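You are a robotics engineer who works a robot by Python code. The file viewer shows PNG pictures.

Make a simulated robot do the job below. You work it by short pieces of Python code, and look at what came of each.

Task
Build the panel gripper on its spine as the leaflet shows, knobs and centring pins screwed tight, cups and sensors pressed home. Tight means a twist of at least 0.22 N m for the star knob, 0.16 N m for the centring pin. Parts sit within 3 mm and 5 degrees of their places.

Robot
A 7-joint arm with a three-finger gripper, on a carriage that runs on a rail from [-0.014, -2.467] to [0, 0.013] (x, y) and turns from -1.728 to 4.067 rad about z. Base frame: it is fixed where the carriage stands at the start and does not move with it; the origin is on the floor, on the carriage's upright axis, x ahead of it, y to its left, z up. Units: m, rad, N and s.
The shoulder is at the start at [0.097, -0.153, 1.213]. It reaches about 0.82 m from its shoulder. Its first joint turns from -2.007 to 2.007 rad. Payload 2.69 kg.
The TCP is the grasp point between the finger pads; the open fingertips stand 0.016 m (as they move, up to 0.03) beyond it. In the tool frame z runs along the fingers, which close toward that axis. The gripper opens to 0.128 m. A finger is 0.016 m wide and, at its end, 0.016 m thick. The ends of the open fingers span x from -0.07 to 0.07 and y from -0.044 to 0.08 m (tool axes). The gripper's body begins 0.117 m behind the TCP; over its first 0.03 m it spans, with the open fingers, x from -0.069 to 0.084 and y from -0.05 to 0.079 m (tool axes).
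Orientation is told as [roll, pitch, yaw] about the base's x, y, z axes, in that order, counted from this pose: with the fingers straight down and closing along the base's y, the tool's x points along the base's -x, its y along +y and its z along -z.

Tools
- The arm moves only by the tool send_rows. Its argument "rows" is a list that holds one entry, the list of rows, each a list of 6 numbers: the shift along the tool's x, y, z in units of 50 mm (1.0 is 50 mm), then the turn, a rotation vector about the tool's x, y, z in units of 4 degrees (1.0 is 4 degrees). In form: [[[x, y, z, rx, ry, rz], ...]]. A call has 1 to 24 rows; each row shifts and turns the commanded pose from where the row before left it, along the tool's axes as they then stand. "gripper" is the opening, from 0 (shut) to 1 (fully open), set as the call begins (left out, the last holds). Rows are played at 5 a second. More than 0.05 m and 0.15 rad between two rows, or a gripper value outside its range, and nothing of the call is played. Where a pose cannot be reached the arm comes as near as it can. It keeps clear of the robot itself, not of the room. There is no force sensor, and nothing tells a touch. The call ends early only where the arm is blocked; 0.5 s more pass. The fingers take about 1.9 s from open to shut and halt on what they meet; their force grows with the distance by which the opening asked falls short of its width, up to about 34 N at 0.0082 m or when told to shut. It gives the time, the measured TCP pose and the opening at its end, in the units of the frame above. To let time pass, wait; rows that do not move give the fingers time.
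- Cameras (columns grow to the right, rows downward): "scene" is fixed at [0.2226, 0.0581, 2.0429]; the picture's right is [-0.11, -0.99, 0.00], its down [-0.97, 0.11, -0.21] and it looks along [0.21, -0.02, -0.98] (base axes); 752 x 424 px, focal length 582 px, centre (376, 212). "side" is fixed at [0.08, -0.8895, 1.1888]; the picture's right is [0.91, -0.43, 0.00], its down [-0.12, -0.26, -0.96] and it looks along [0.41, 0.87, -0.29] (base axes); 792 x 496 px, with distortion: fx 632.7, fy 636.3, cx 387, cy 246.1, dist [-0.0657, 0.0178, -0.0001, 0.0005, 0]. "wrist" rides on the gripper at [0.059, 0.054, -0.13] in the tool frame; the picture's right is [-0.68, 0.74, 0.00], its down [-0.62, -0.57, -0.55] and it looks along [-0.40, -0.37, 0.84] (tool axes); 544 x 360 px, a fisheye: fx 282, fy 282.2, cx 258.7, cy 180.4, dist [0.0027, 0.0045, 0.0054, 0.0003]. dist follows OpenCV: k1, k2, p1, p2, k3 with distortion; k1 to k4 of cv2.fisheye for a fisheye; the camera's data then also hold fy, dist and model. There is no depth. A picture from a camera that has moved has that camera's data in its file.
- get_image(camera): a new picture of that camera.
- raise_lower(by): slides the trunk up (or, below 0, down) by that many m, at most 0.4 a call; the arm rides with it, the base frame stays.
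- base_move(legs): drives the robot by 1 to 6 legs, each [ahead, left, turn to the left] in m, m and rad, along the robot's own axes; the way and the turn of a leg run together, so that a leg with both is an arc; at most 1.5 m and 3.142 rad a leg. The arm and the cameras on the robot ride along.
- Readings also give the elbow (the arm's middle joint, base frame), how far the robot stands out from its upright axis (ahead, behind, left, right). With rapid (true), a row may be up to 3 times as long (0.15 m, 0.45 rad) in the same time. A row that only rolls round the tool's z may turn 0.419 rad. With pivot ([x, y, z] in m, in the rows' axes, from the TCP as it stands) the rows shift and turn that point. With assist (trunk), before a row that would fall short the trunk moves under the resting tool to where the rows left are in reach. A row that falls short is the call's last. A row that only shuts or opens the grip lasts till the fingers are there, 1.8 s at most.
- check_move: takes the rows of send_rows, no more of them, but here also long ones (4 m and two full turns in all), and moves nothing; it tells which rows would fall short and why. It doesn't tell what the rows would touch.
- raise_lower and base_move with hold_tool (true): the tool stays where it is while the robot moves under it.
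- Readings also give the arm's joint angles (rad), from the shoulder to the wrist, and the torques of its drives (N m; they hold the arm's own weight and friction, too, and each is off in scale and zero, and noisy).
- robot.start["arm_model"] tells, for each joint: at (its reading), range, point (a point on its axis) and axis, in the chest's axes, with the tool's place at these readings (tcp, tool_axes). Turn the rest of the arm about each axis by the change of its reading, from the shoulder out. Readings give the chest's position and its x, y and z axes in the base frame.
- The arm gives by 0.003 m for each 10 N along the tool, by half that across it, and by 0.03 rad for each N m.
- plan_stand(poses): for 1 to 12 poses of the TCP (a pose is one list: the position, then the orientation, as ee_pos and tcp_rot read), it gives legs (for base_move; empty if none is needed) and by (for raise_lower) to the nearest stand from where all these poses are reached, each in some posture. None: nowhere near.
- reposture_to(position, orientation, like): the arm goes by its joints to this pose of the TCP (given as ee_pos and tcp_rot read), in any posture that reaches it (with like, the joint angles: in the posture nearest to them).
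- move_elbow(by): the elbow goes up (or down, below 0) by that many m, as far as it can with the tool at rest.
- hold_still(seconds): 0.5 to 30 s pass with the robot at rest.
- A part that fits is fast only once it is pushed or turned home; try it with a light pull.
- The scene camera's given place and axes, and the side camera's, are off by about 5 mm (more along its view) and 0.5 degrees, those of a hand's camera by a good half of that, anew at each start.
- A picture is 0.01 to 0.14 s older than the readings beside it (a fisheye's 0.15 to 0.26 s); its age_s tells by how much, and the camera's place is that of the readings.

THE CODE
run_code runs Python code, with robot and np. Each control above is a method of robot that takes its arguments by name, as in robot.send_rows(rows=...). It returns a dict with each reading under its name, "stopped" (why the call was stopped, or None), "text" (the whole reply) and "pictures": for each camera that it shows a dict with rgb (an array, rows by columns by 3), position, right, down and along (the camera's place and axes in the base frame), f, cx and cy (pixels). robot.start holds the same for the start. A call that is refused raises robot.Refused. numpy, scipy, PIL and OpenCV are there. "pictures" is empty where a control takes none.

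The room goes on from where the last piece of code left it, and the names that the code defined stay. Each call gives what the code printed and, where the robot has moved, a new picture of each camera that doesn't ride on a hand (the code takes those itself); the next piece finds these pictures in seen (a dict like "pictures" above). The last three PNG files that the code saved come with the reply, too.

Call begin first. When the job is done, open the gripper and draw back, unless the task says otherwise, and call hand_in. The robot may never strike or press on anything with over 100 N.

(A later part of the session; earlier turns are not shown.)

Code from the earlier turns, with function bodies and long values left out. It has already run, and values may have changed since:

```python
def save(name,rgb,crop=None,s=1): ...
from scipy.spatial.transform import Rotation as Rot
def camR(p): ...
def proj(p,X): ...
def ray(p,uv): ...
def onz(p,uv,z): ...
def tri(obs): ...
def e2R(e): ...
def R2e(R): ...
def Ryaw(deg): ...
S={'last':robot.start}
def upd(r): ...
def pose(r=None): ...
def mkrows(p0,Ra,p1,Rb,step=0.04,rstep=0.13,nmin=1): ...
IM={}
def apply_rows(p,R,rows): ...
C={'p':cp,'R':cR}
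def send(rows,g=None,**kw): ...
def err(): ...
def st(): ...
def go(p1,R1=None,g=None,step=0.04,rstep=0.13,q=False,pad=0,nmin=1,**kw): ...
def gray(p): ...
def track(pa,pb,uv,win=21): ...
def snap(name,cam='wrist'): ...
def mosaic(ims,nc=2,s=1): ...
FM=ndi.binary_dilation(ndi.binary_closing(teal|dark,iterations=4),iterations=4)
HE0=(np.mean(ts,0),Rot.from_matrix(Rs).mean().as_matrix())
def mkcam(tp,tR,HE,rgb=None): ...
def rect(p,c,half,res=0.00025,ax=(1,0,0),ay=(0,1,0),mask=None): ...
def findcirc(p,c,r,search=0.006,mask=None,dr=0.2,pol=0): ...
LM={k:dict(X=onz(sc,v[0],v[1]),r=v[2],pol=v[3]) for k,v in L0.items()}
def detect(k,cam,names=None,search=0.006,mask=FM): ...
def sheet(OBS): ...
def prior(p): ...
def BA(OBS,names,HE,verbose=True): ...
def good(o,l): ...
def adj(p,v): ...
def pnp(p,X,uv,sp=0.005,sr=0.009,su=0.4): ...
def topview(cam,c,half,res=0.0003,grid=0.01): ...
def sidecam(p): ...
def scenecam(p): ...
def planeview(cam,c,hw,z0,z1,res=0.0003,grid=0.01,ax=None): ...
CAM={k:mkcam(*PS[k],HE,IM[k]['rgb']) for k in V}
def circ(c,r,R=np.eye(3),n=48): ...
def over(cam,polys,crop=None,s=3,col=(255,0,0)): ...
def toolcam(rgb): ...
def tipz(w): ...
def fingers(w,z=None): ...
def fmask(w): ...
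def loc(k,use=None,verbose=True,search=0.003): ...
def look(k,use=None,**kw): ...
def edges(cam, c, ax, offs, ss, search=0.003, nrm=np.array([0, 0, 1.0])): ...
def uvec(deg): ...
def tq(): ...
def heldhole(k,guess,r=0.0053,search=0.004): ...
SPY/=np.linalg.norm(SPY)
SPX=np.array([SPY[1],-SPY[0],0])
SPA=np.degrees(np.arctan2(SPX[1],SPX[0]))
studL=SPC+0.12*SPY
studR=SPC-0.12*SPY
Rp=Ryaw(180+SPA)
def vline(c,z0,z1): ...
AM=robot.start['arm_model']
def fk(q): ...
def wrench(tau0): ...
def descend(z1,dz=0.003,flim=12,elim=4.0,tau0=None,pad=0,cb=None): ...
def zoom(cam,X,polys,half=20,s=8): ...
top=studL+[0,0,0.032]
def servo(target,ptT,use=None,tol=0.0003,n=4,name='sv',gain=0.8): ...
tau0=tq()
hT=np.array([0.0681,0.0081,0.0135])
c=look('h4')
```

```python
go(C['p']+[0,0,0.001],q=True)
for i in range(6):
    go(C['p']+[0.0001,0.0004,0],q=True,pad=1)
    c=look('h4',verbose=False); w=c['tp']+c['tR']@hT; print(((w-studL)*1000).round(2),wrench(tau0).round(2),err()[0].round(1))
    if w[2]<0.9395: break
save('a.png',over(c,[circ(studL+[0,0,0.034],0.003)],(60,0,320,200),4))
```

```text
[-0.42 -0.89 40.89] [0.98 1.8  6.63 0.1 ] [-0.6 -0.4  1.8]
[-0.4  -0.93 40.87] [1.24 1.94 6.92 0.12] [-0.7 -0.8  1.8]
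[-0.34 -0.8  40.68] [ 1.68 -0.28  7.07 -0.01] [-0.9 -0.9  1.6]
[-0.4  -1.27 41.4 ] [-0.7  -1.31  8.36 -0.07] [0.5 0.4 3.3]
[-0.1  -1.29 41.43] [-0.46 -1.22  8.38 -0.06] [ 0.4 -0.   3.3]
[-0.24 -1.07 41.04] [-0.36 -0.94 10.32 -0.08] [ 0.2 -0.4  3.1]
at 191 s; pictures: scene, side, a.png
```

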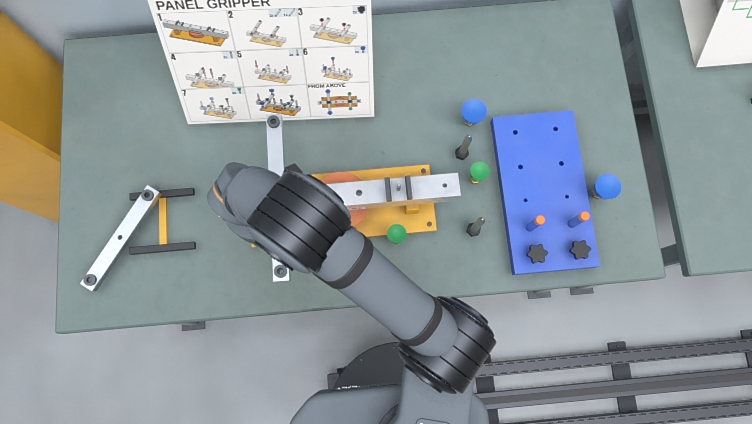

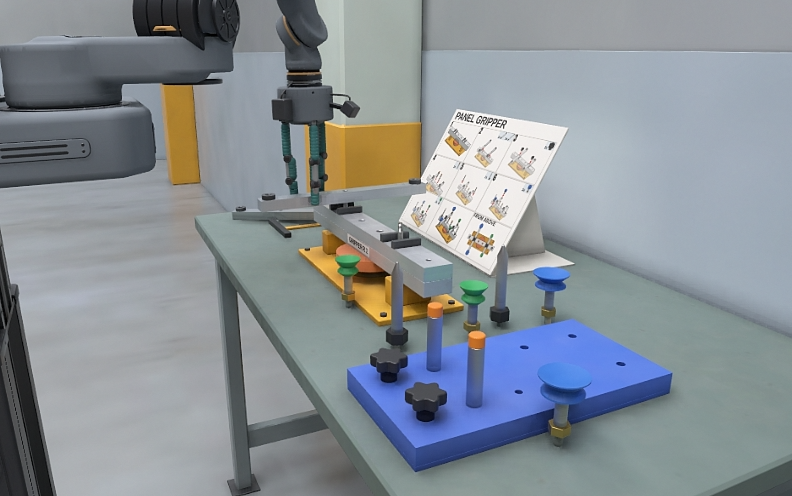

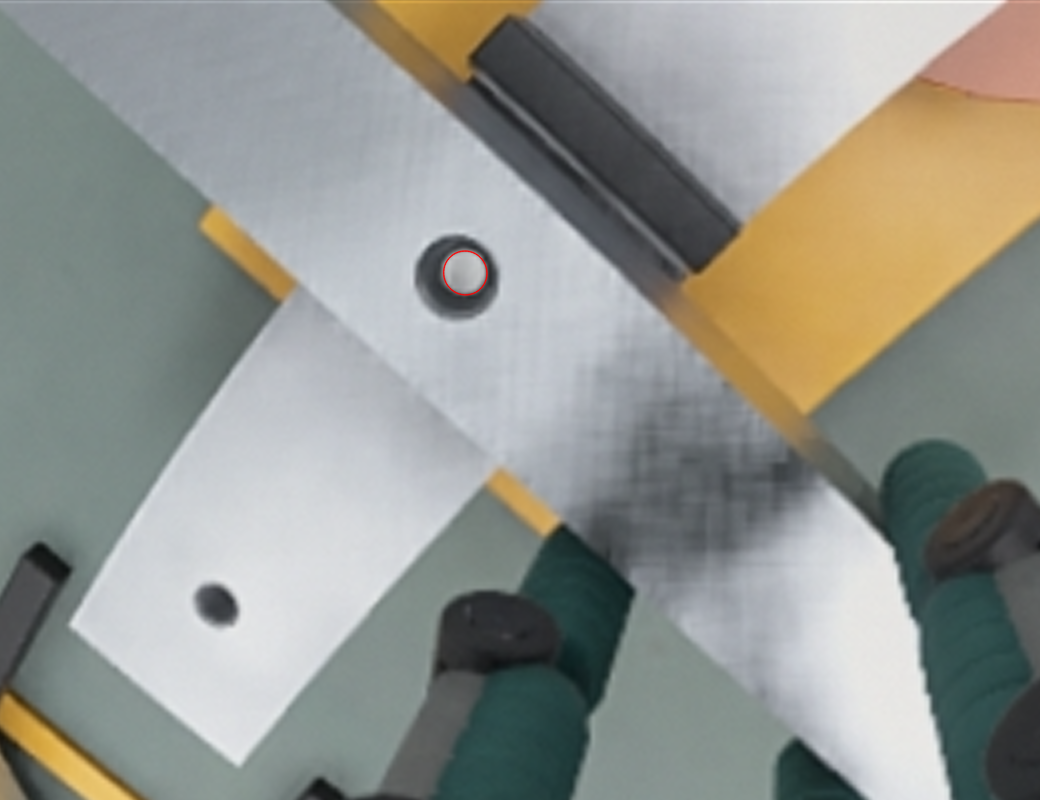

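```python
LM['sL']=dict(X=studL+[0,0,0.034],r=0.003,pol=-1); LM['sR']=dict(X=studR+[0,0,0.034],r=0.003,pol=-1)
def studrel(k,n='sL'):
    c=CAM[k]; o=findcirc(c,LM[n]['X'],0.003,0.002,None,pol=-1)
    w=c['tp']+c['tR']@(hT+[0,0,0.02])
    return (w-o['X'])*1000,o['r']*1000,o['rms'],(o['X']-LM[n]['X'])*1000
for k in ['h2','h3','sv','h4']: print(k,*studrel(k))
go(C['p']+[0,0,0.006],pad=2)
for i in range(8):
    c=look('h5',verbose=False); d,r,rms,dd=studrel('h5'); print(d.round(2),round(r,2),round(rms,2),dd.round(2),wrench(tau0).round(1))
    if np.hypot(*d[:2])<0.3: break
    go(C['p']-0.0006*np.r_[np.clip(d[:2],-1,1),0],q=True,pad=2)
```

```text
h2 [  0.5885  -0.0021 -13.0259] 2.7233922392951477 0.2089167461054032 [-0.2689  0.9222  0.    ]
h3 [  0.2861   0.0557 -12.8621] 2.649063691171585 0.21805424469124077 [0.2224 0.636  0.    ]
sv [-0.2048 -1.4638 -9.3523] 2.8207218378349284 0.20246188546997612 [0.111  0.3021 0.    ]
h4 [ -0.2478  -1.1211 -12.9549] 2.9961445802274542 0.030479315995309925 [0.2046 0.0275 0.    ]
t192 p [0.4523 0.2281 0.9559] rot [ -0.1  -0.1 179.3] w 0.045 e [-0.4  0.2 -1.6] [ 0.12  0.11 -0.28] q [ 0.25 -1.09  0.74  1.92 -0.14  0.57 -2.44]
[ -0.48  -0.32 -10.56] 2.39 0.3 [0.14 0.79 0.  ] [ 0.6  0.7 -0.8  0. ]
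[  0.53  -0.52 -10.44] 2.46 0.29 [0.28 0.78 0.  ] [-0.6  0.3 -0.   0. ]
[  0.47  -0.51 -10.39] 2.32 0.4 [0.43 0.82 0.  ] [-0.6  0.2 -1.   0. ]
[  0.02  -0.34 -10.11] 2.2 0.38 [0.55 0.81 0.  ] [-0.3 -1.2 -1.  -0.1]
[ 0.03 -0.66 -9.02] 2.3 0.33 [0.41 0.57 0.  ] [-0.5 -1.5 -1.1 -0.1]
[-0.05 -0.59 -8.84] 2.19 0.36 [0.65 0.82 0.  ] [-0.2 -2.4 -1.2 -0.1]
[-0.06 -0.29 -9.98] 2.14 0.35 [0.7  1.02 0.  ] [-0.1 -1.8 -0.5 -0.1]
at 196 s; pictures: scene, side
```

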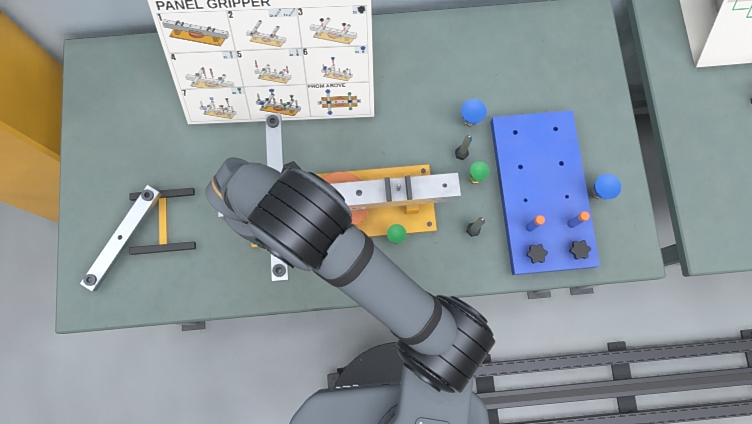

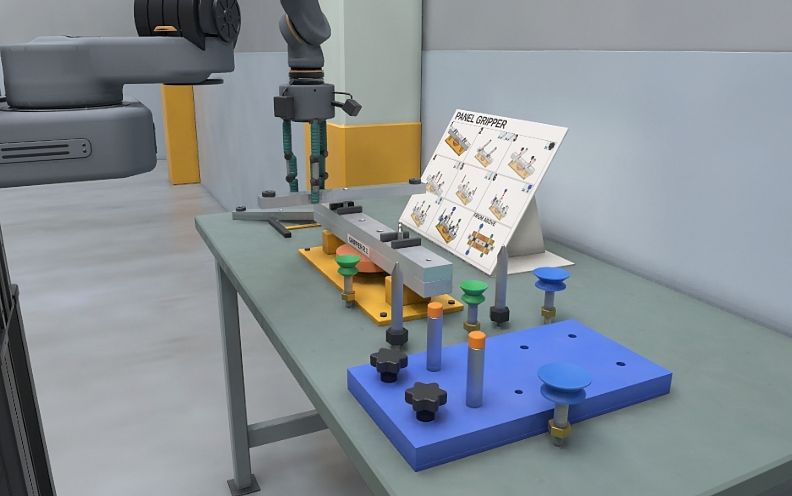

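```python
hB=hT+[0,0,0.02]
c=servo(studL,hB,n=7,tol=0.00025,gain=0.7); tau0=tq()
def rep():
    c=look('h6',verbose=False); print('     rel',((c['tp']+c['tR']@hB-studL)*1000).round(2))
ok=descend(0.948,0.0015,tau0=tau0,flim=8,elim=3.5,cb=rep)
```

```text
servo [-0.65 -0.74  0.  ] z 0.9239 [  0.    -0.04 179.3 ]
  servo [-0.37 -0.48  0.  ] z 0.9236 [  0.06   0.02 179.31]
  servo [ 0.21 -0.61  0.  ] z 0.9234 [ -0.02  -0.05 179.35]
  servo [ 0.52 -0.65  0.  ] z 0.9233 [  0.04  -0.13 179.29]
  servo [ 0.51 -0.66  0.  ] z 0.9233 [  0.04  -0.13 179.29]
  servo [-0.31 -1.24  0.  ] z 0.9227 [  0.    -0.08 179.46]
  servo [-0.61 -0.01  0.  ] z 0.9234 [ -0.08  -0.06 179.5 ]
z 0.9560 e [ 0.9  0.4 -1.9] a [ 0.2  0.2 -0.2] F [-1.7 -0.   0.2] Mz 0.01 w 0.045
     rel [ 0.2   0.02 21.76]
z 0.9545 e [ 0.8  0.5 -0.7] a [ 0.2 -0.1 -0.2] F [-0.4 -0.7  1.8] Mz -0.05 w 0.045
     rel [ 0.6  -0.07 21.5 ]
z 0.9530 e [2.8 2.4 1.5] a [-0.1 -0.5 -0.2] F [-0.2 -0.3  5.4] Mz -0.04 w 0.045
     rel [ 0.86  0.13 21.36]
z 0.9515 e [2.7 2.3 2.8] a [-0.  -0.9 -0.2] F [ 1.6 -0.7  6.4] Mz -0.06 w 0.045
     rel [ 1.06  0.14 21.15]
z 0.9500 e [2.6 2.2 4.2] a [ 0.  -0.9 -0.2] F [-0.6  0.9 11.7] Mz 0.01 w 0.045
     rel [ 1.12  0.16 21.18]
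contact
at 202 s; pictures: scene, side
```

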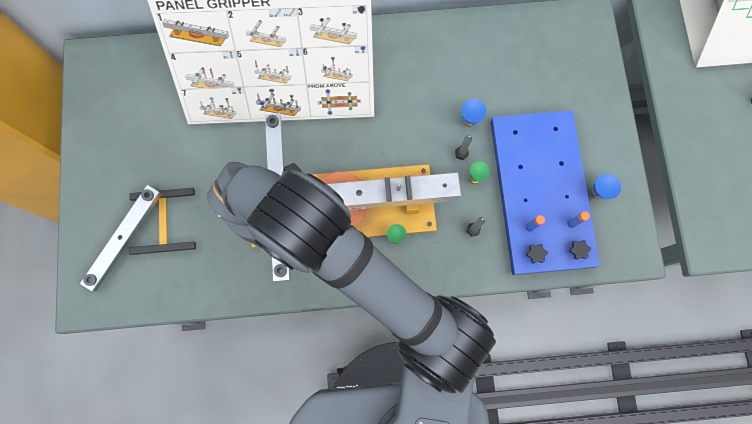

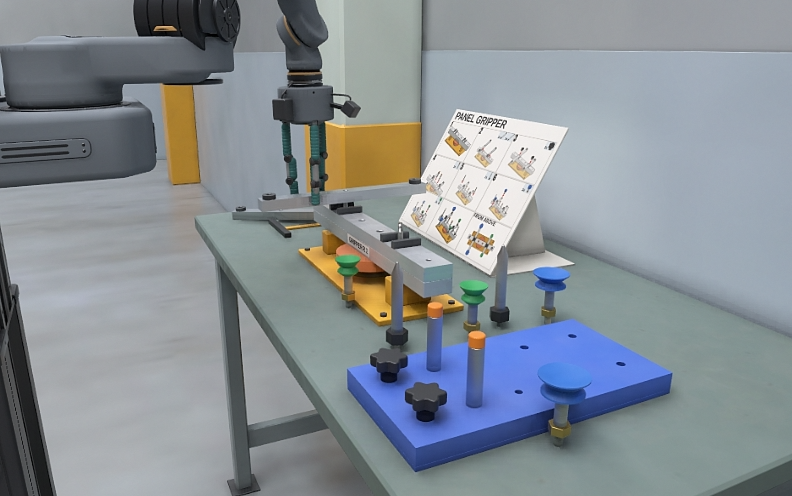

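```python
def prior(p):
    Rc=camR(p).T@HE0[1].T; Rm=Rot.from_matrix([p['R'],Rc]).mean().as_matrix()
    dev=np.degrees(Rot.from_matrix(Rm@p['cR'].T).magnitude())
    R=Rot.from_matrix([Rm,p['cR']]).mean([2,1.2 if dev<0.35 else 0.01]).as_matrix()
    return (p['tcp']+p['position']-R@HE0[0])/2,R
def pivot(rv_deg,ptT,dp=(0,0,0),**kw):
    R1=Rot.from_rotvec(np.radians(rv_deg)).as_matrix()@C['R']; P=C['p']+C['R']@ptT
    return go(P-R1@ptT+dp,R1,q=True,**kw)
def rep(k='h6'):
    c=look(k,verbose=False); print('   rel',((c['tp']+c['tR']@hB-studL)*1000).round(2),'rot',np.degrees(R2e(c['tR'])).round(2),'F',wrench(tau0).round(1),'e',err()[0].round(1)); return (c['tp']+c['tR']@hB-studL)[2]
rep()
pivot([0,0.7,0],hB,pad=1); rep()
for i in range(4):
    pivot([0,0.25,0],hB,[0,0,-0.001],pad=1); z=rep()
    if z<0.019 or wrench(tau0)[2]>24: break
heldhole('h6',hT)
save('a.png',over(CAM['h6'],[circ(studL+[0,0,0.034],0.003)],(60,0,320,200),4))
```

```text
rel [ 0.87  0.04 21.34] rot [ -0.03   0.95 179.43] F [-0.6  0.9 11.7  0. ] e [2.6 2.2 4.2]
   rel [ 1.24  0.32 21.91] rot [  0.29   0.47 179.72] F [-1.3  0.4 11.1  0.1] e [2.4 2.1 3.8]
   rel [ 0.55  0.06 21.27] rot [  0.03   0.54 179.38] F [-1.7  0.9 15.5  0.1] e [2.3 2.3 4.6]
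   rel [ 0.9  -0.07 21.15] rot [ -0.06   0.54 179.46] F [-1.2  1.  13.4  0.1] e [2.2 2.2 5.2]
   rel [ 0.83  0.01 21.12] rot [ -0.06   0.57 179.47] F [ 0.6  0.1 13.8  0.1] e [1.9 2.2 5.8]
   rel [ 1.    0.64 20.79] rot [  0.37   0.27 179.63] F [-0.9 -0.3 15.8 -0. ] e [2.  2.3 6.3]
h6 hole in tool [68.086   8.1751 13.5   ] r 5.56 rms 0.11 frac 1.00
  edges [(np.float64(-15.14), np.float64(0.09), 36, 0.05), (np.float64(14.91), np.float64(0.08), 28, 0.05)]
at 205 s; pictures: scene, side, a.png
```

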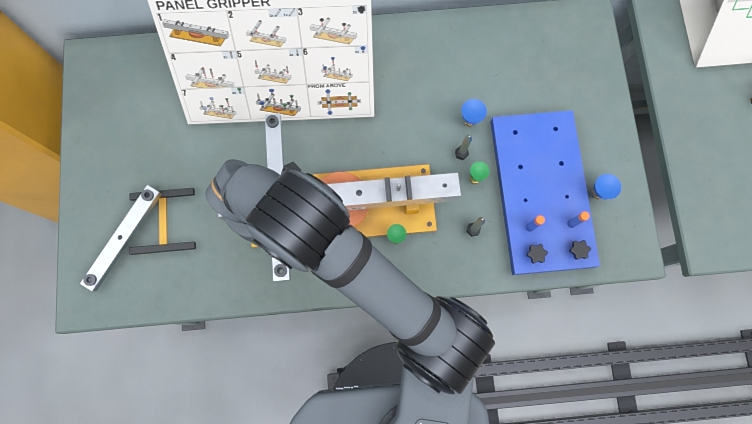

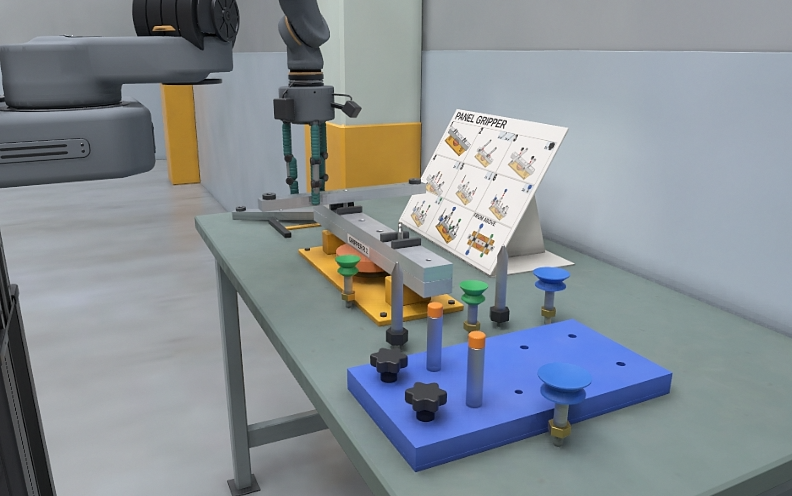

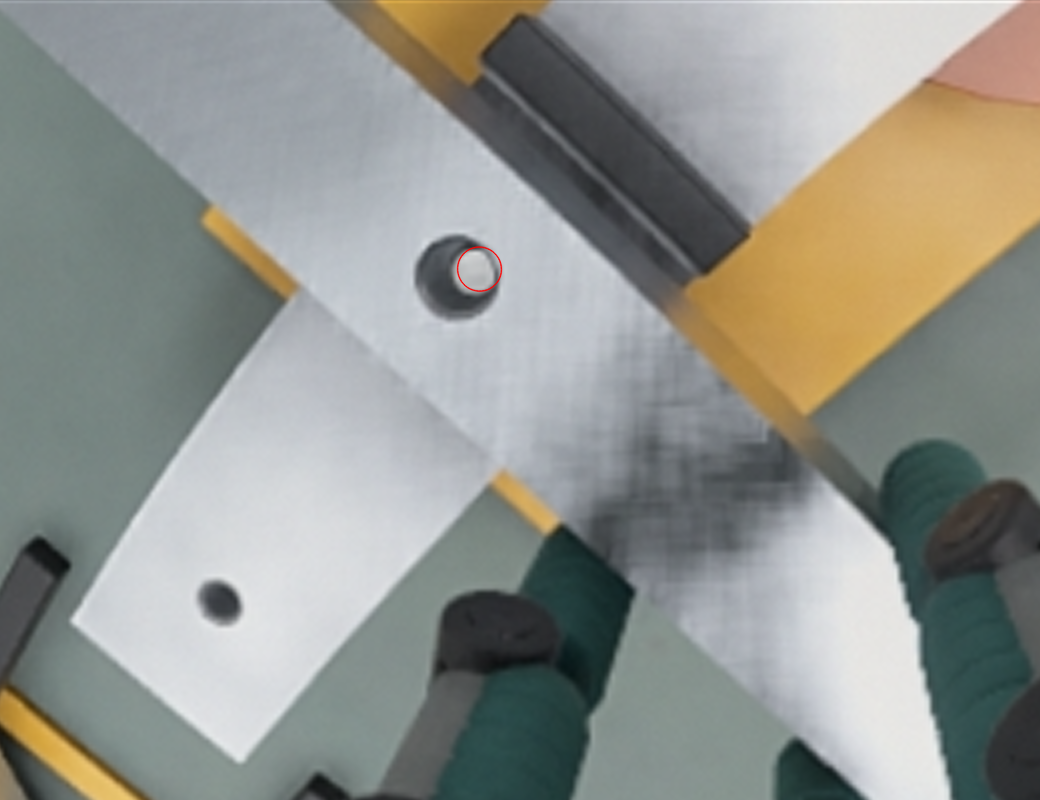

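```python
P=C['p']+C['R']@hB
go(np.r_[(P-Rp@hB)[:2],0.958],Ryaw(180+SPA+0.25),step=0.003,pad=2)
tau0=tq(); base=C['p'].copy(); base[:2]+=[-0.0006,0]
for i in range(8):
    go(np.r_[base[:2],0.958],q=True,pad=1)
    go(np.r_[base[:2],0.9515],q=True,step=0.002,pad=1)
    c=look('h6',verbose=False); d=(c['tp']+c['tR']@hB-studL); print(i,(d*1000).round(2),wrench(tau0).round(1),np.degrees(R2e(c['tR'])).round(2))
    if d[2]<0.0195: print('in'); break
    go(np.r_[base[:2],0.958],q=True)
    base[:2]-=0.7*d[:2]
```

```text
t206 p [0.453  0.2288 0.9571] rot [ -0.2   0.1 179.6] w 0.045 e [ 0.7  2.2 -0.9] [ 0.23 -0.12 -0.3 ] q [ 0.25 -1.09  0.73  1.92 -0.14  0.56 -2.44]
0 [-0.87  0.36 17.22] [ 0.4 -1.2  0.6 -0. ] [ -0.11  -0.02 179.54]
in
at 208 s; pictures: scene, side
```

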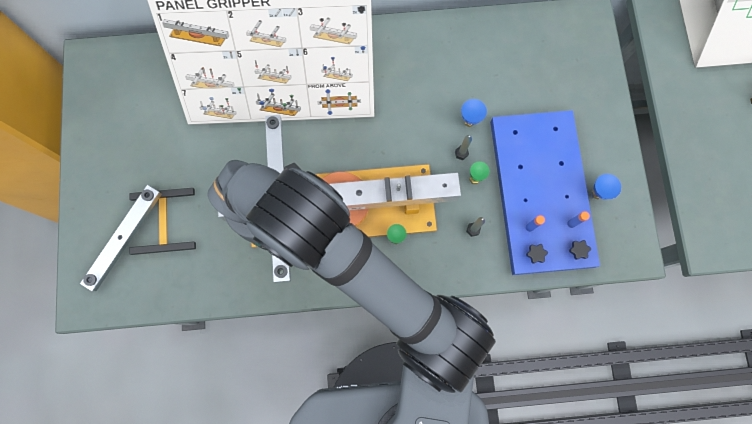

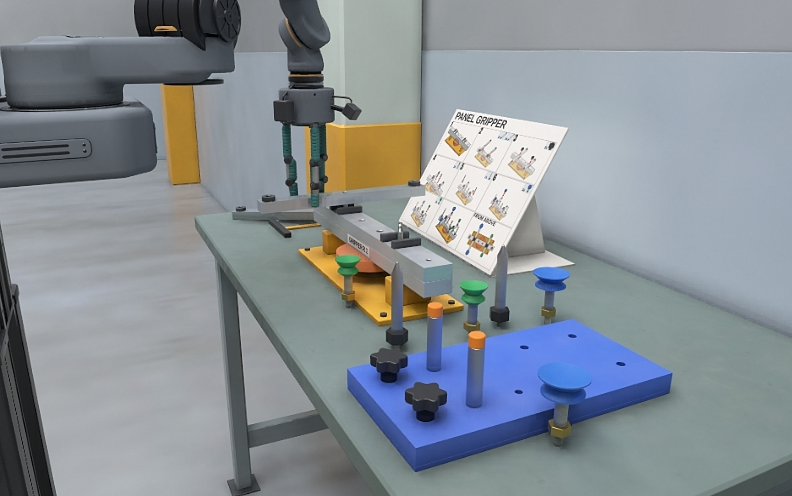

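```python
ok=descend(0.9315,0.002,tau0=tau0,flim=9,elim=3.5,cb=rep)
save('a.png',over(CAM['h6'],[circ(studL+[0,0,0.034],0.003)],(60,0,320,200),4))
```

```text
z 0.9495 e [ 1.6  0.7 -0.1] a [ 0.1 -0.2 -0.2] F [ 0.1 -0.5  1.8] Mz 0.03 w 0.045
   rel [-0.27  0.12 16.48] rot [ -0.07   0.09 179.77] F [ 0.1 -0.5  1.8  0. ] e [ 1.6  0.7 -0.1]
z 0.9475 e [0.8 0.7 0.5] a [ 0.1  0.1 -0.2] F [-0.6 -0.   0.9] Mz 0.09 w 0.045
   rel [-0.44  0.36 14.78] rot [ -0.04   0.01 179.75] F [-0.6 -0.   0.9  0.1] e [0.8 0.7 0.5]
z 0.9455 e [1.5 1.5 1.6] a [ 0.1  0.1 -0.2] F [-0.6 -0.3  2.1] Mz 0.09 w 0.045
   rel [-0.05 -0.1  12.98] rot [ -0.04  -0.04 179.77] F [-0.6 -0.3  2.1  0.1] e [1.5 1.5 1.6]
z 0.9435 e [3.4 1.6 1.1] a [ 0.1  0.2 -0.2] F [-1.4 -0.1  0.5] Mz 0.06 w 0.045
   rel [ 0.24  0.94 11.27] rot [ -0.01  -0.09 179.75] F [-1.4 -0.1  0.5  0.1] e [3.4 1.6 1.1]
z 0.9415 e [ 1.3  1.8 -0.3] a [ 0.1  0.1 -0.3] F [-0.5 -1.  -0.1] Mz 0.03 w 0.045
   rel [0.43 1.19 8.45] rot [ -0.1   -0.04 179.5 ] F [-0.5 -1.  -0.1  0. ] e [ 1.3  1.8 -0.3]
z 0.9395 e [ 1.4 -0.2 -0.1] a [ 0.1  0.1 -0.2] F [-0.4 -0.3  0.1] Mz 0.04 w 0.045
   rel [0.6  0.61 6.98] rot [ -0.08  -0.   179.71] F [-0.4 -0.3  0.1  0. ] e [ 1.4 -0.2 -0.1]
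z 0.9375 e [1.3 1.  1. ] a [ 0.1  0.1 -0.2] F [-0.1 -0.3  0.6] Mz 0.04 w 0.045
   rel [ 0.19 -0.15  5.84] rot [ -0.05  -0.01 179.75] F [-0.1 -0.3  0.6  0. ] e [1.3 1.  1. ]
z 0.9355 e [1.9 0.2 0.5] a [ 0.1  0.1 -0.3] F [-0.3 -1.3  1.4] Mz 0.02 w 0.045
   rel [0.12 0.59 3.71] rot [ -0.08  -0.02 179.73] F [-0.3 -1.3  1.4  0. ] e [1.9 0.2 0.5]
z 0.9335 e [1.4 0.5 0.8] a [ 0.1 -0.1 -0.1] F [ 0.5 -0.6  1.8] Mz 0.04 w 0.045
   rel [ 0.1  -0.05  1.88] rot [ -0.07   0.12 179.78] F [ 0.5 -0.6  1.8  0. ] e [1.4 0.5 0.8]
z 0.9315 e [1.6 0.5 2.5] a [-0.2 -0.5 -0.3] F [-1.8 -0.   9. ] Mz 0.04 w 0.045
   rel [-0.43 -0.66  1.34] rot [  0.11   0.5  179.61] F [-1.8 -0.   9.   0. ] e [1.6 0.5 2.5]
at 213 s; pictures: scene, side, a.png
```

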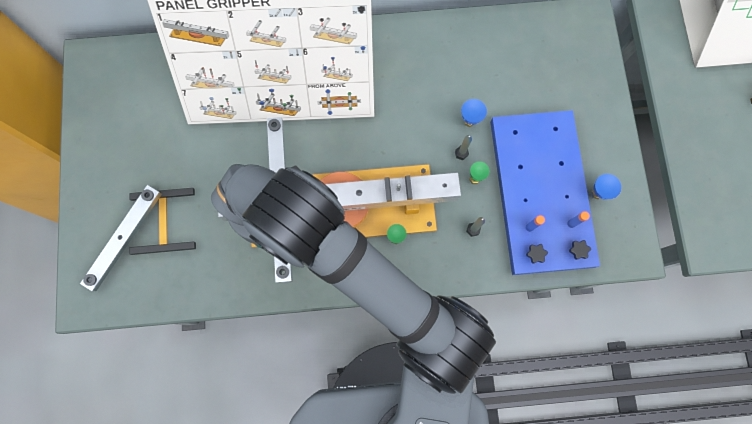

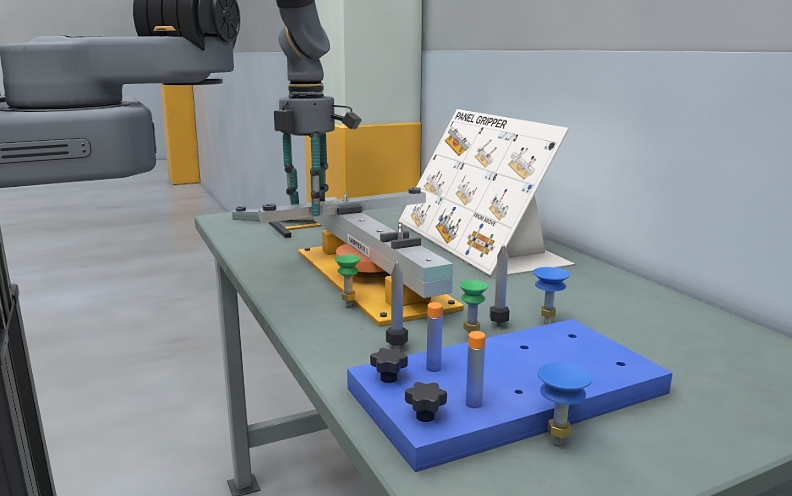

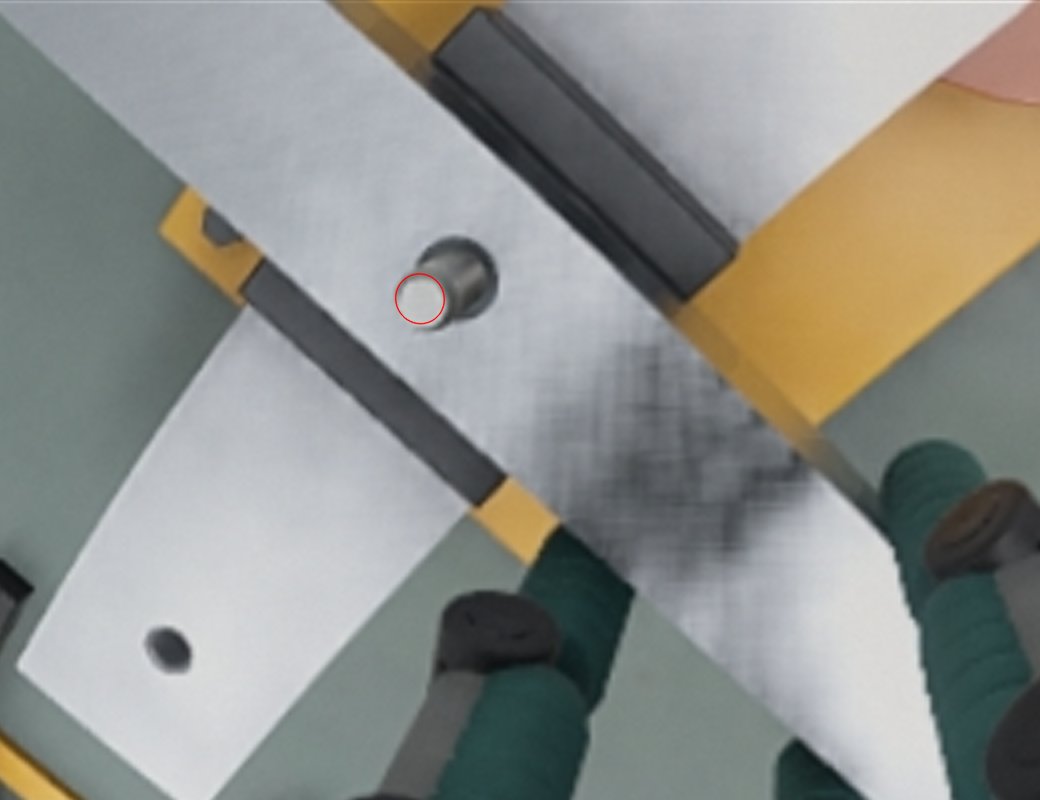

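```python
pivot([0,0.3,0],hB,[0,0,-0.0015],pad=1); rep()
pivot([0,-0.3,0],hB,[0,0,0.0035],pad=1); rep()
send([[0]*6]*3,0.35); send([[0]*6]*3,0.43); st()
go(C['p']+[0,0,0.03],step=0.01,q=True); go([0.50,0.24,1.0],130,g=0.6,pad=3)
c=look('k1'); 
go([0.50,0.22,1.0],43,pad=3); c2=look('k2')
for cc in (c,c2): print(edges(cc,studL+[0,0,0.02],SPX,[-0.015,0.015],np.r_[np.arange(-0.12,-0.03,0.004),np.arange(0.03,0.12,0.004)]))
def barpoly(s,L): 
    pts=[s+[0,0,0.02]+a*SPX+b*SPY for a,b in[(-L,-.015),(L,-.015),(L,.015),(-L,.015),(-L,-.015)]]
    return np.vstack([np.linspace(a,b,20) for a,b in zip(pts,pts[1:])])
save('a.png',mosaic([over(cc,[barpoly(studL,0.168)],None,1.5) for cc in (c,c2)],2))
snap('ks','side'); save('b.png',planeview(sidecam(IM['ks']),studL,0.18,0.87,0.96,0.00025,ax=SPX))
```

```text
rel [0.23 0.2  0.29] rot [  0.42   0.56 179.6 ] F [-1.7 -0.7 10.6  0. ] e [0.9 1.9 2.1]
   rel [ 0.34 -0.49  0.41] rot [  0.12   0.1  179.71] F [ 0.9 -0.5  4.2  0.1] e [ 1.3  1.8 -0.5]
t216 p [0.4536 0.2281 0.9333] rot [  0.2   0.  179.7] w 0.0552 e [ 1.9  1.5 -0.2] [-0.23  0.   -0.19] q [ 0.25 -1.08  0.8   1.91 -0.13  0.5  -2.42]
t219 p [0.5012 0.2398 1.0002] rot [  0.1   0.1 129.9] w 0.0772 e [ 1.2 -0.2  0.2] [-0.12  0.05 -0.05] q [ 0.14 -0.88  0.7   1.74 -0.21  0.82 -1.74]
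k1 tcp [0.5007 0.2397 0.9999] rot [  0.11  -0.02 129.98] d_cmd [ 0.7 -0.3 -0.1] ['hL', 'b2'] [0.1 0.2]
t222 p [0.5005 0.2212 1.0007] rot [ 0.2 -0.1 42.6] w 0.0772 e [0.5 1.2 0.7] [ 0.21  0.11 -0.37] q [ 0.1  -0.79  0.65  1.85 -0.19  0.75 -0.25]
k2 tcp [0.5013 0.2201 1.0007] rot [ 0.18 -0.09 42.58] d_cmd [1.3 0.1 0.7] ['hS2', 'b2'] [0.2 0.1]
[(np.float64(-14.97), np.float64(0.23), 46, 0.09), (np.float64(15.26), np.float64(0.18), 25, 0.12)]
[(np.float64(-15.33), np.float64(0.13), 43, 0.11), (np.float64(14.89), np.float64(-0.0), 27, 0.1)]
at 222 s; pictures: scene, side, a.png, b.png
```

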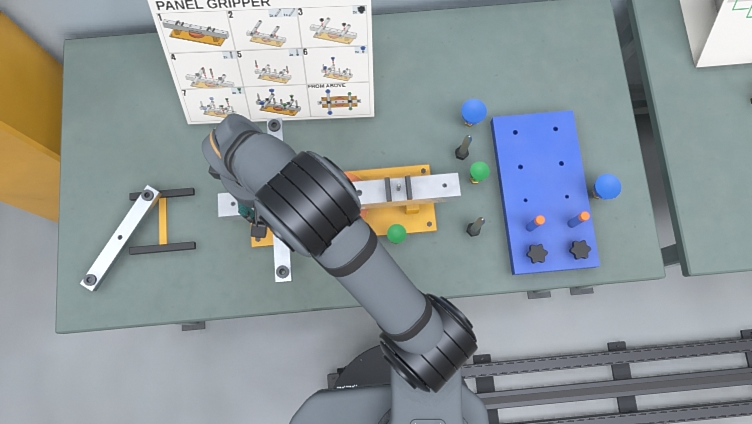

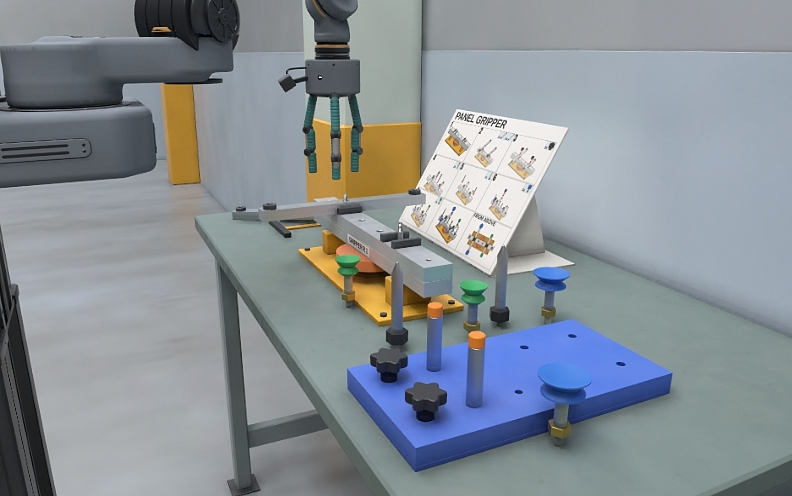

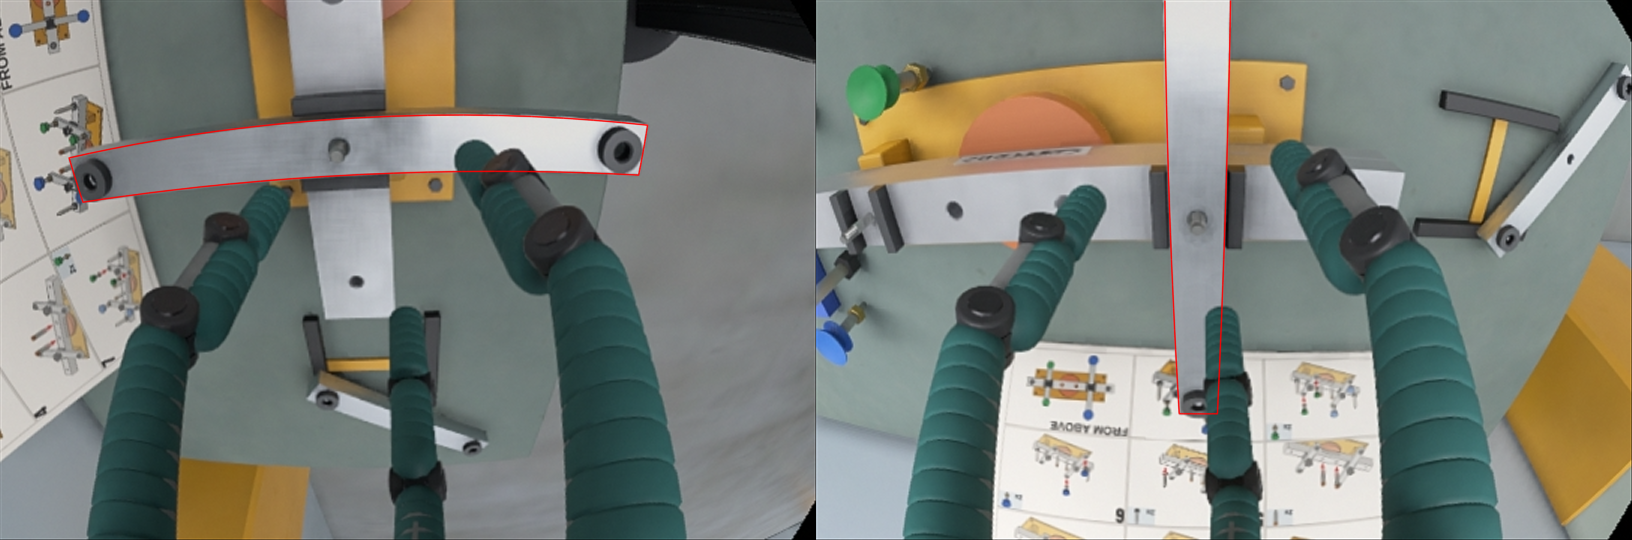

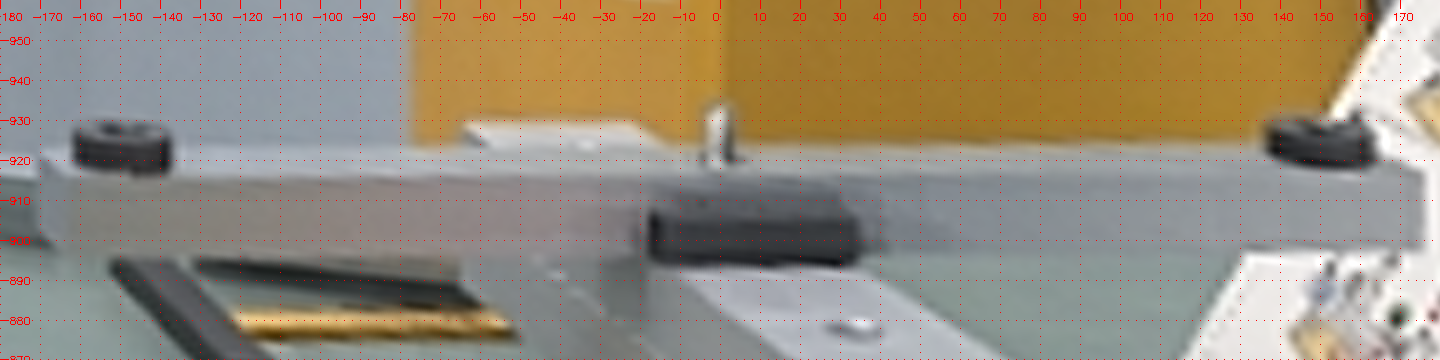

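```python
def multicirc(views,X,r,pol,search=0.004,it=2,show=False):
    X=np.array(X,float)
    for _ in range(it):
        ob=[];vis=[]
        for k in views:
            c=CAM[k]; d=X-c['position']
            if -d[2]/np.linalg.norm(d)<0.6: continue
            o=findcirc(c,X,r,search,c.get('mask',FM),pol=pol,dr=0.1)
            if o and o['frac']>0.8: ob.append((c,o['uv'])); vis.append(o['vis']); 
        X,e=tri(ob); search=0.002
    return X,e,vis
a=uvec(-35.5)
S1,e,v1=multicirc(['v25','v26','v27','v28'],LM['SC']['X']+0.105*a+[0,0,0.013],0.0128,0); print(S1,e)
S2,e,v2=multicirc(['v27','v28','v30'],LM['SC']['X']-0.105*a+[0,0,0.003],0.0128,0); print(S2,e)
print(np.linalg.norm(S1-S2),np.degrees(np.arctan2(*(S1-S2)[[1,0]])),np.degrees(np.arcsin((S1-S2)[2]/0.21)),(S1+S2)/2-LM['SC']['X'])
save('a.png',mosaic(v1+v2,4,3))
for yaw,p in [(144.5,[0.441,0.618,0.836]),(-35.5,[0.5427,0.526,0.84])]:
    print(robot.plan_stand(poses=[p+[0,0,float(np.radians(yaw))]])['text'])
    for lean in [0,5,8]:
        R=Rot.from_rotvec(np.radians(lean)*uvec(-35.5)).as_matrix()@Ryaw(yaw)
        p1=np.array(p)+[0,0,0.12]
        rows=mkrows(C['p'],C['R'],p1,R,0.05,0.14)+mkrows(p1,R,np.array(p),R)
        print(yaw,lean,R[:,2],robot.check_move(rows=[rows])['text'])
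```

```text
[0.5754 0.5094 0.8401] [array([-0.1, -0.1]), array([-0.1,  0.2]), array([-0. , -0.1])]
[0.4066 0.6355 0.8224] [array([0.8, 1.5]), array([-0.8, -0.8]), array([ 1.3, -1.1])]
0.21147817207977224 -36.78497425727226 4.831280022717664 [-0.0009  0.0002  0.0051]
legs: None
by: None
144.5 0 [ 0.  0. -1.] would fall short: row 12, 13, 14, 15, 16 (row 12: the arm is stretched; short by 0.03 m and 0.122 rad; no clear posture reaches the last pose from here; it does with the tool turned by [0.419, -0.297, 0.0] rad about the base axes; with assist the robot looks for a place from which the rows are in reach)
144.5 5 [ 0.0506  0.071  -0.9962] would fall short: row 13, 14, 16 (row 13: the arm is stretched; short by 0.03 m and 0.122 rad; no clear posture reaches the last pose from here; it does with the tool turned by [0.209, -0.157, 0.0] rad about the base axes; with assist the robot looks for a place from which the rows are in reach)
144.5 8 [ 0.0808  0.1133 -0.9903] would fall short: row 13, 14, 15 (row 13: the arm is stretched; short by 0.009 m and 0.035 rad; no clear posture reaches the last pose from here; it does with the tool turned by [0.209, -0.157, 0.0] rad about the base axes; with assist the robot looks for a place from which the rows are in reach)
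legs: None
by: None
-35.5 0 [ 0.  0. -1.] would fall short: row 9, 10, 12, 13 (row 9: the arm is stretched; short by 0.011 m and 0.052 rad; no clear posture reaches the last pose from here; it does with the tool turned by [0.209, -0.157, 0.0] rad about the base axes; with assist the robot looks for a place from which the rows are in reach)
-35.5 5 [ 0.0506  0.071  -0.9962] would fall short: row 10, 12, 13 (row 10: the arm is stretched; short by 0.012 m and 0.052 rad; no clear posture reaches the last pose from here; it does with the tool turned by [0.262, 0.035, 0.017] rad about the base axes; with assist the robot looks for a place from which the rows are in reach)
-35.5 8 [ 0.0808  0.1133 -0.9903] would fall short: row 13 (row 13: the arm can't take that pose from this posture; short by 0.03 m and 0.0 rad; the last pose is in reach with the trunk moved by -0.05 m; with assist the robot looks for a place from which the rows are in reach)
at 222 s; pictures: scene, side, a.png
```

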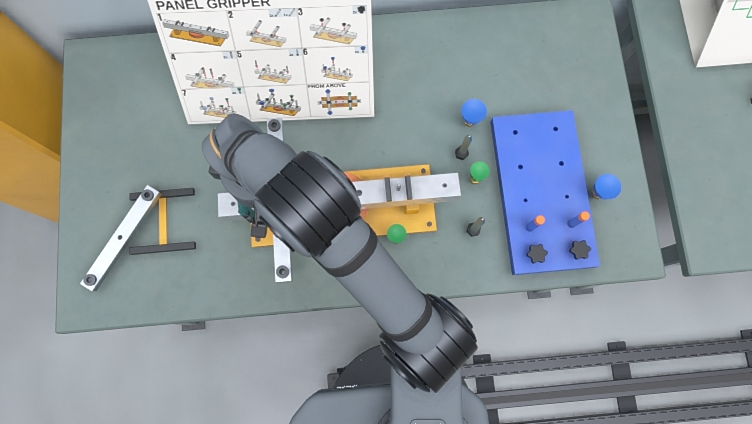

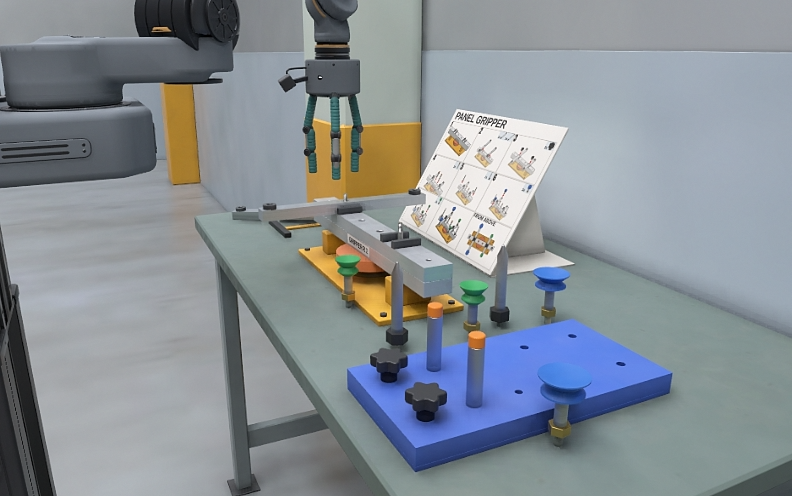

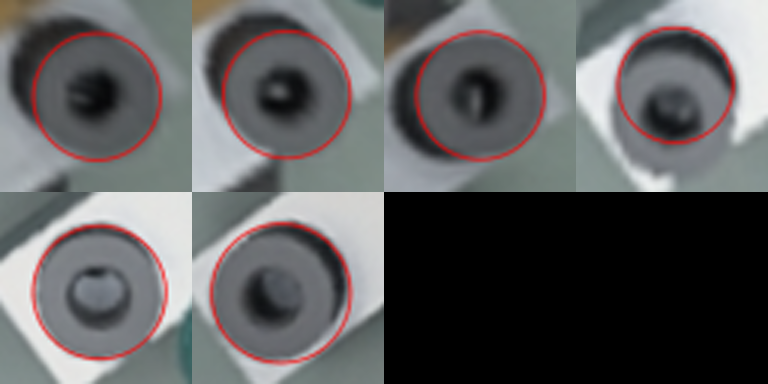

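```python
go([0.46,0.40,1.05],-36.3,g=0.5,pad=2)
r=upd(robot.raise_lower(by=-0.06)); print(r['text']); C['p']=C['p']+[0,0,-0.06]
send([[0]*6]*3); st()
ah=uvec(-36.3); yh=uvec(53.7)
Rbar=Rot.from_rotvec(-np.radians(2.7)*yh).as_matrix()@Ryaw(-36.3)
print(Rbar[:,0])
for lean in [6,8,10]:
    Rs_=Rot.from_rotvec(np.radians(lean)*(-Rbar[:,0])).as_matrix()@Rbar
    tipc=LM['SC']['X']+0.066*ah-0.007*yh; tipc[2]=0.814
    ps=tipc-0.03*Rs_[:,2]; p1=ps+[0,0,0.08]
    rows=mkrows(C['p'],C['R'],p1,Rs_,0.02,0.05)+mkrows(p1,Rs_,ps,Rs_,0.02)
    print(lean,ps,robot.check_move(rows=[rows])['text'])
```

```text
t225 p [0.4622 0.4003 1.0496] rot [ -0.1  -0.2 -36.6] w 0.0644 e [ 2.2  0.3 -0.4] [-0.19 -0.07 -0.31] q [-0.32 -0.63  0.74  1.41 -0.32  1.17  1.27]
t: 226.6
ee_pos: [0.4618, 0.3999, 0.9895]
tcp_rot: [-0.001, -0.002, -0.638]
grip_width: 0.0644
joint angles: [-0.304, -0.649, 0.742, 1.4, -0.325, 1.173, 1.272]
joint torques: [-0.74, -0.08, -14.22, -4.96, -0.02, -0.1, 0.09]
elbow: [0.3369, 0.2282, 1.3671]
trunk travel left (down, up): [-0.794, 0.196]
robot x, y, heading: [0.001, 0.0018, 0.004]
stands out: [0.534, 0.218, 0.503, 2.678]
chest position: [0.0, 0.0002, 1.1792]
chest axes: [[1.0, 0.0, 0.0002], [0.0, 1.0, 0.0003], [-0.0002, -0.0003, 1.0]]
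t227 p [0.4622 0.4017 0.9886] rot [ -0.1  -0.1 -36.6] w 0.0644 e [ 2.2  1.7 -1.4] [-0.11 -0.06 -0.25] q [-0.3  -0.65  0.74  1.4  -0.32  1.17  1.27]
[-0.805   0.5914 -0.0471]
6 [0.5379 0.5258 0.8438] every row is in reach
8 [0.5373 0.5249 0.8437] every row is in reach
10 [0.5367 0.5241 0.8435] every row is in reach
at 227 s; pictures: scene, side
```

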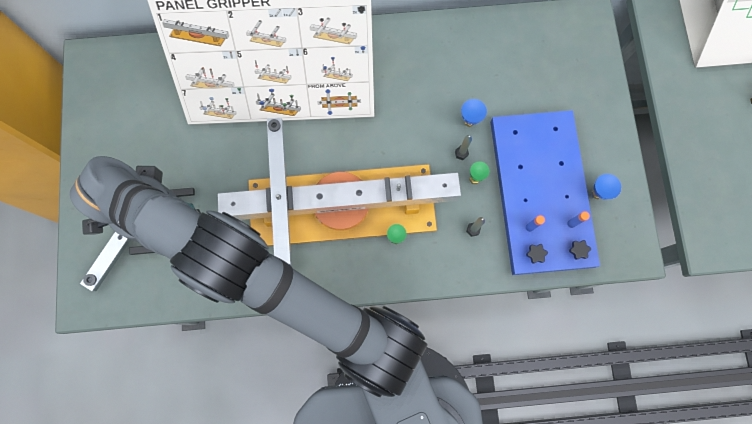

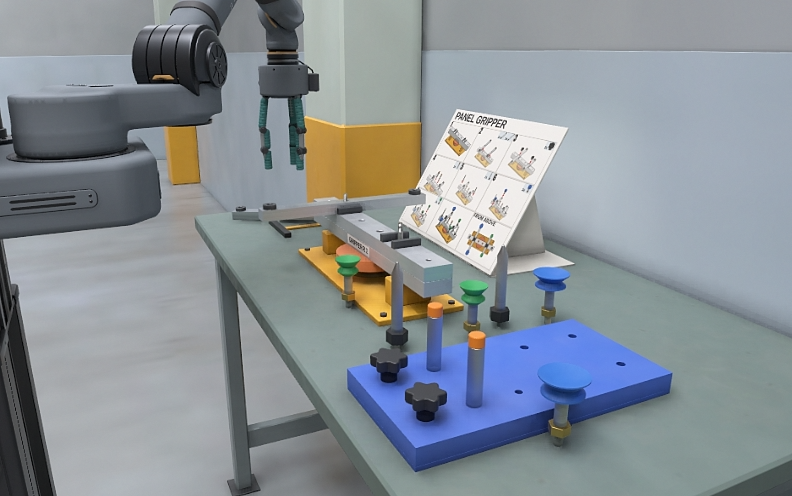

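```python
lean=6.5
Rs_=Rot.from_rotvec(np.radians(lean)*(-Rbar[:,0])).as_matrix()@Rbar
tipc=LM['SC']['X']+0.066*ah-0.007*yh; tipc[2]=0.8135
ps=tipc-0.03*Rs_[:,2]
go(ps+[0,0,0.09],Rs_,step=0.02,rstep=0.05,pad=3); c1=look('m1',['SC'])
go(ps-0.03*Rs_[:,2],step=0.015,pad=3); c2=look('m2',['SC'])
save('a.png',mosaic([over(c,[circ(LM['SC']['X'],0.0053)]+[ps+P@Rs_.T for P in fingers(0.064)],(100,0,420,280),2.5) for c in (c1,c2)],2))
```

```text
t230 p [0.5395 0.5268 0.9341] rot [  6.6  -2.8 -36.4] w 0.0644 e [1.7 1.2 0.8] [ 0.09 -0.13 -0.08] q [-0.77 -0.1   1.32  0.41 -0.49  1.53  1.07]
m1 tcp [0.5404 0.5274 0.9336] rot [  6.61  -2.73 -36.4 ] d_cmd [2.7 1.8 0.3] ['SC'] [0.]
t232 p [0.5367 0.524  0.8719] rot [  6.6  -2.8 -36.4] w 0.0644 e [ 2.1  0.3 -1.1] [ 0.09 -0.13 -0.08] q [-0.71 -0.18  1.4   0.49 -0.42  1.33  1.17]
m2 tcp [0.5374 0.5249 0.8713] rot [  6.58  -2.74 -36.38] d_cmd [ 2.8  1.2 -1.8] ['SC'] [0.]
at 232 s; pictures: scene, side, a.png
```

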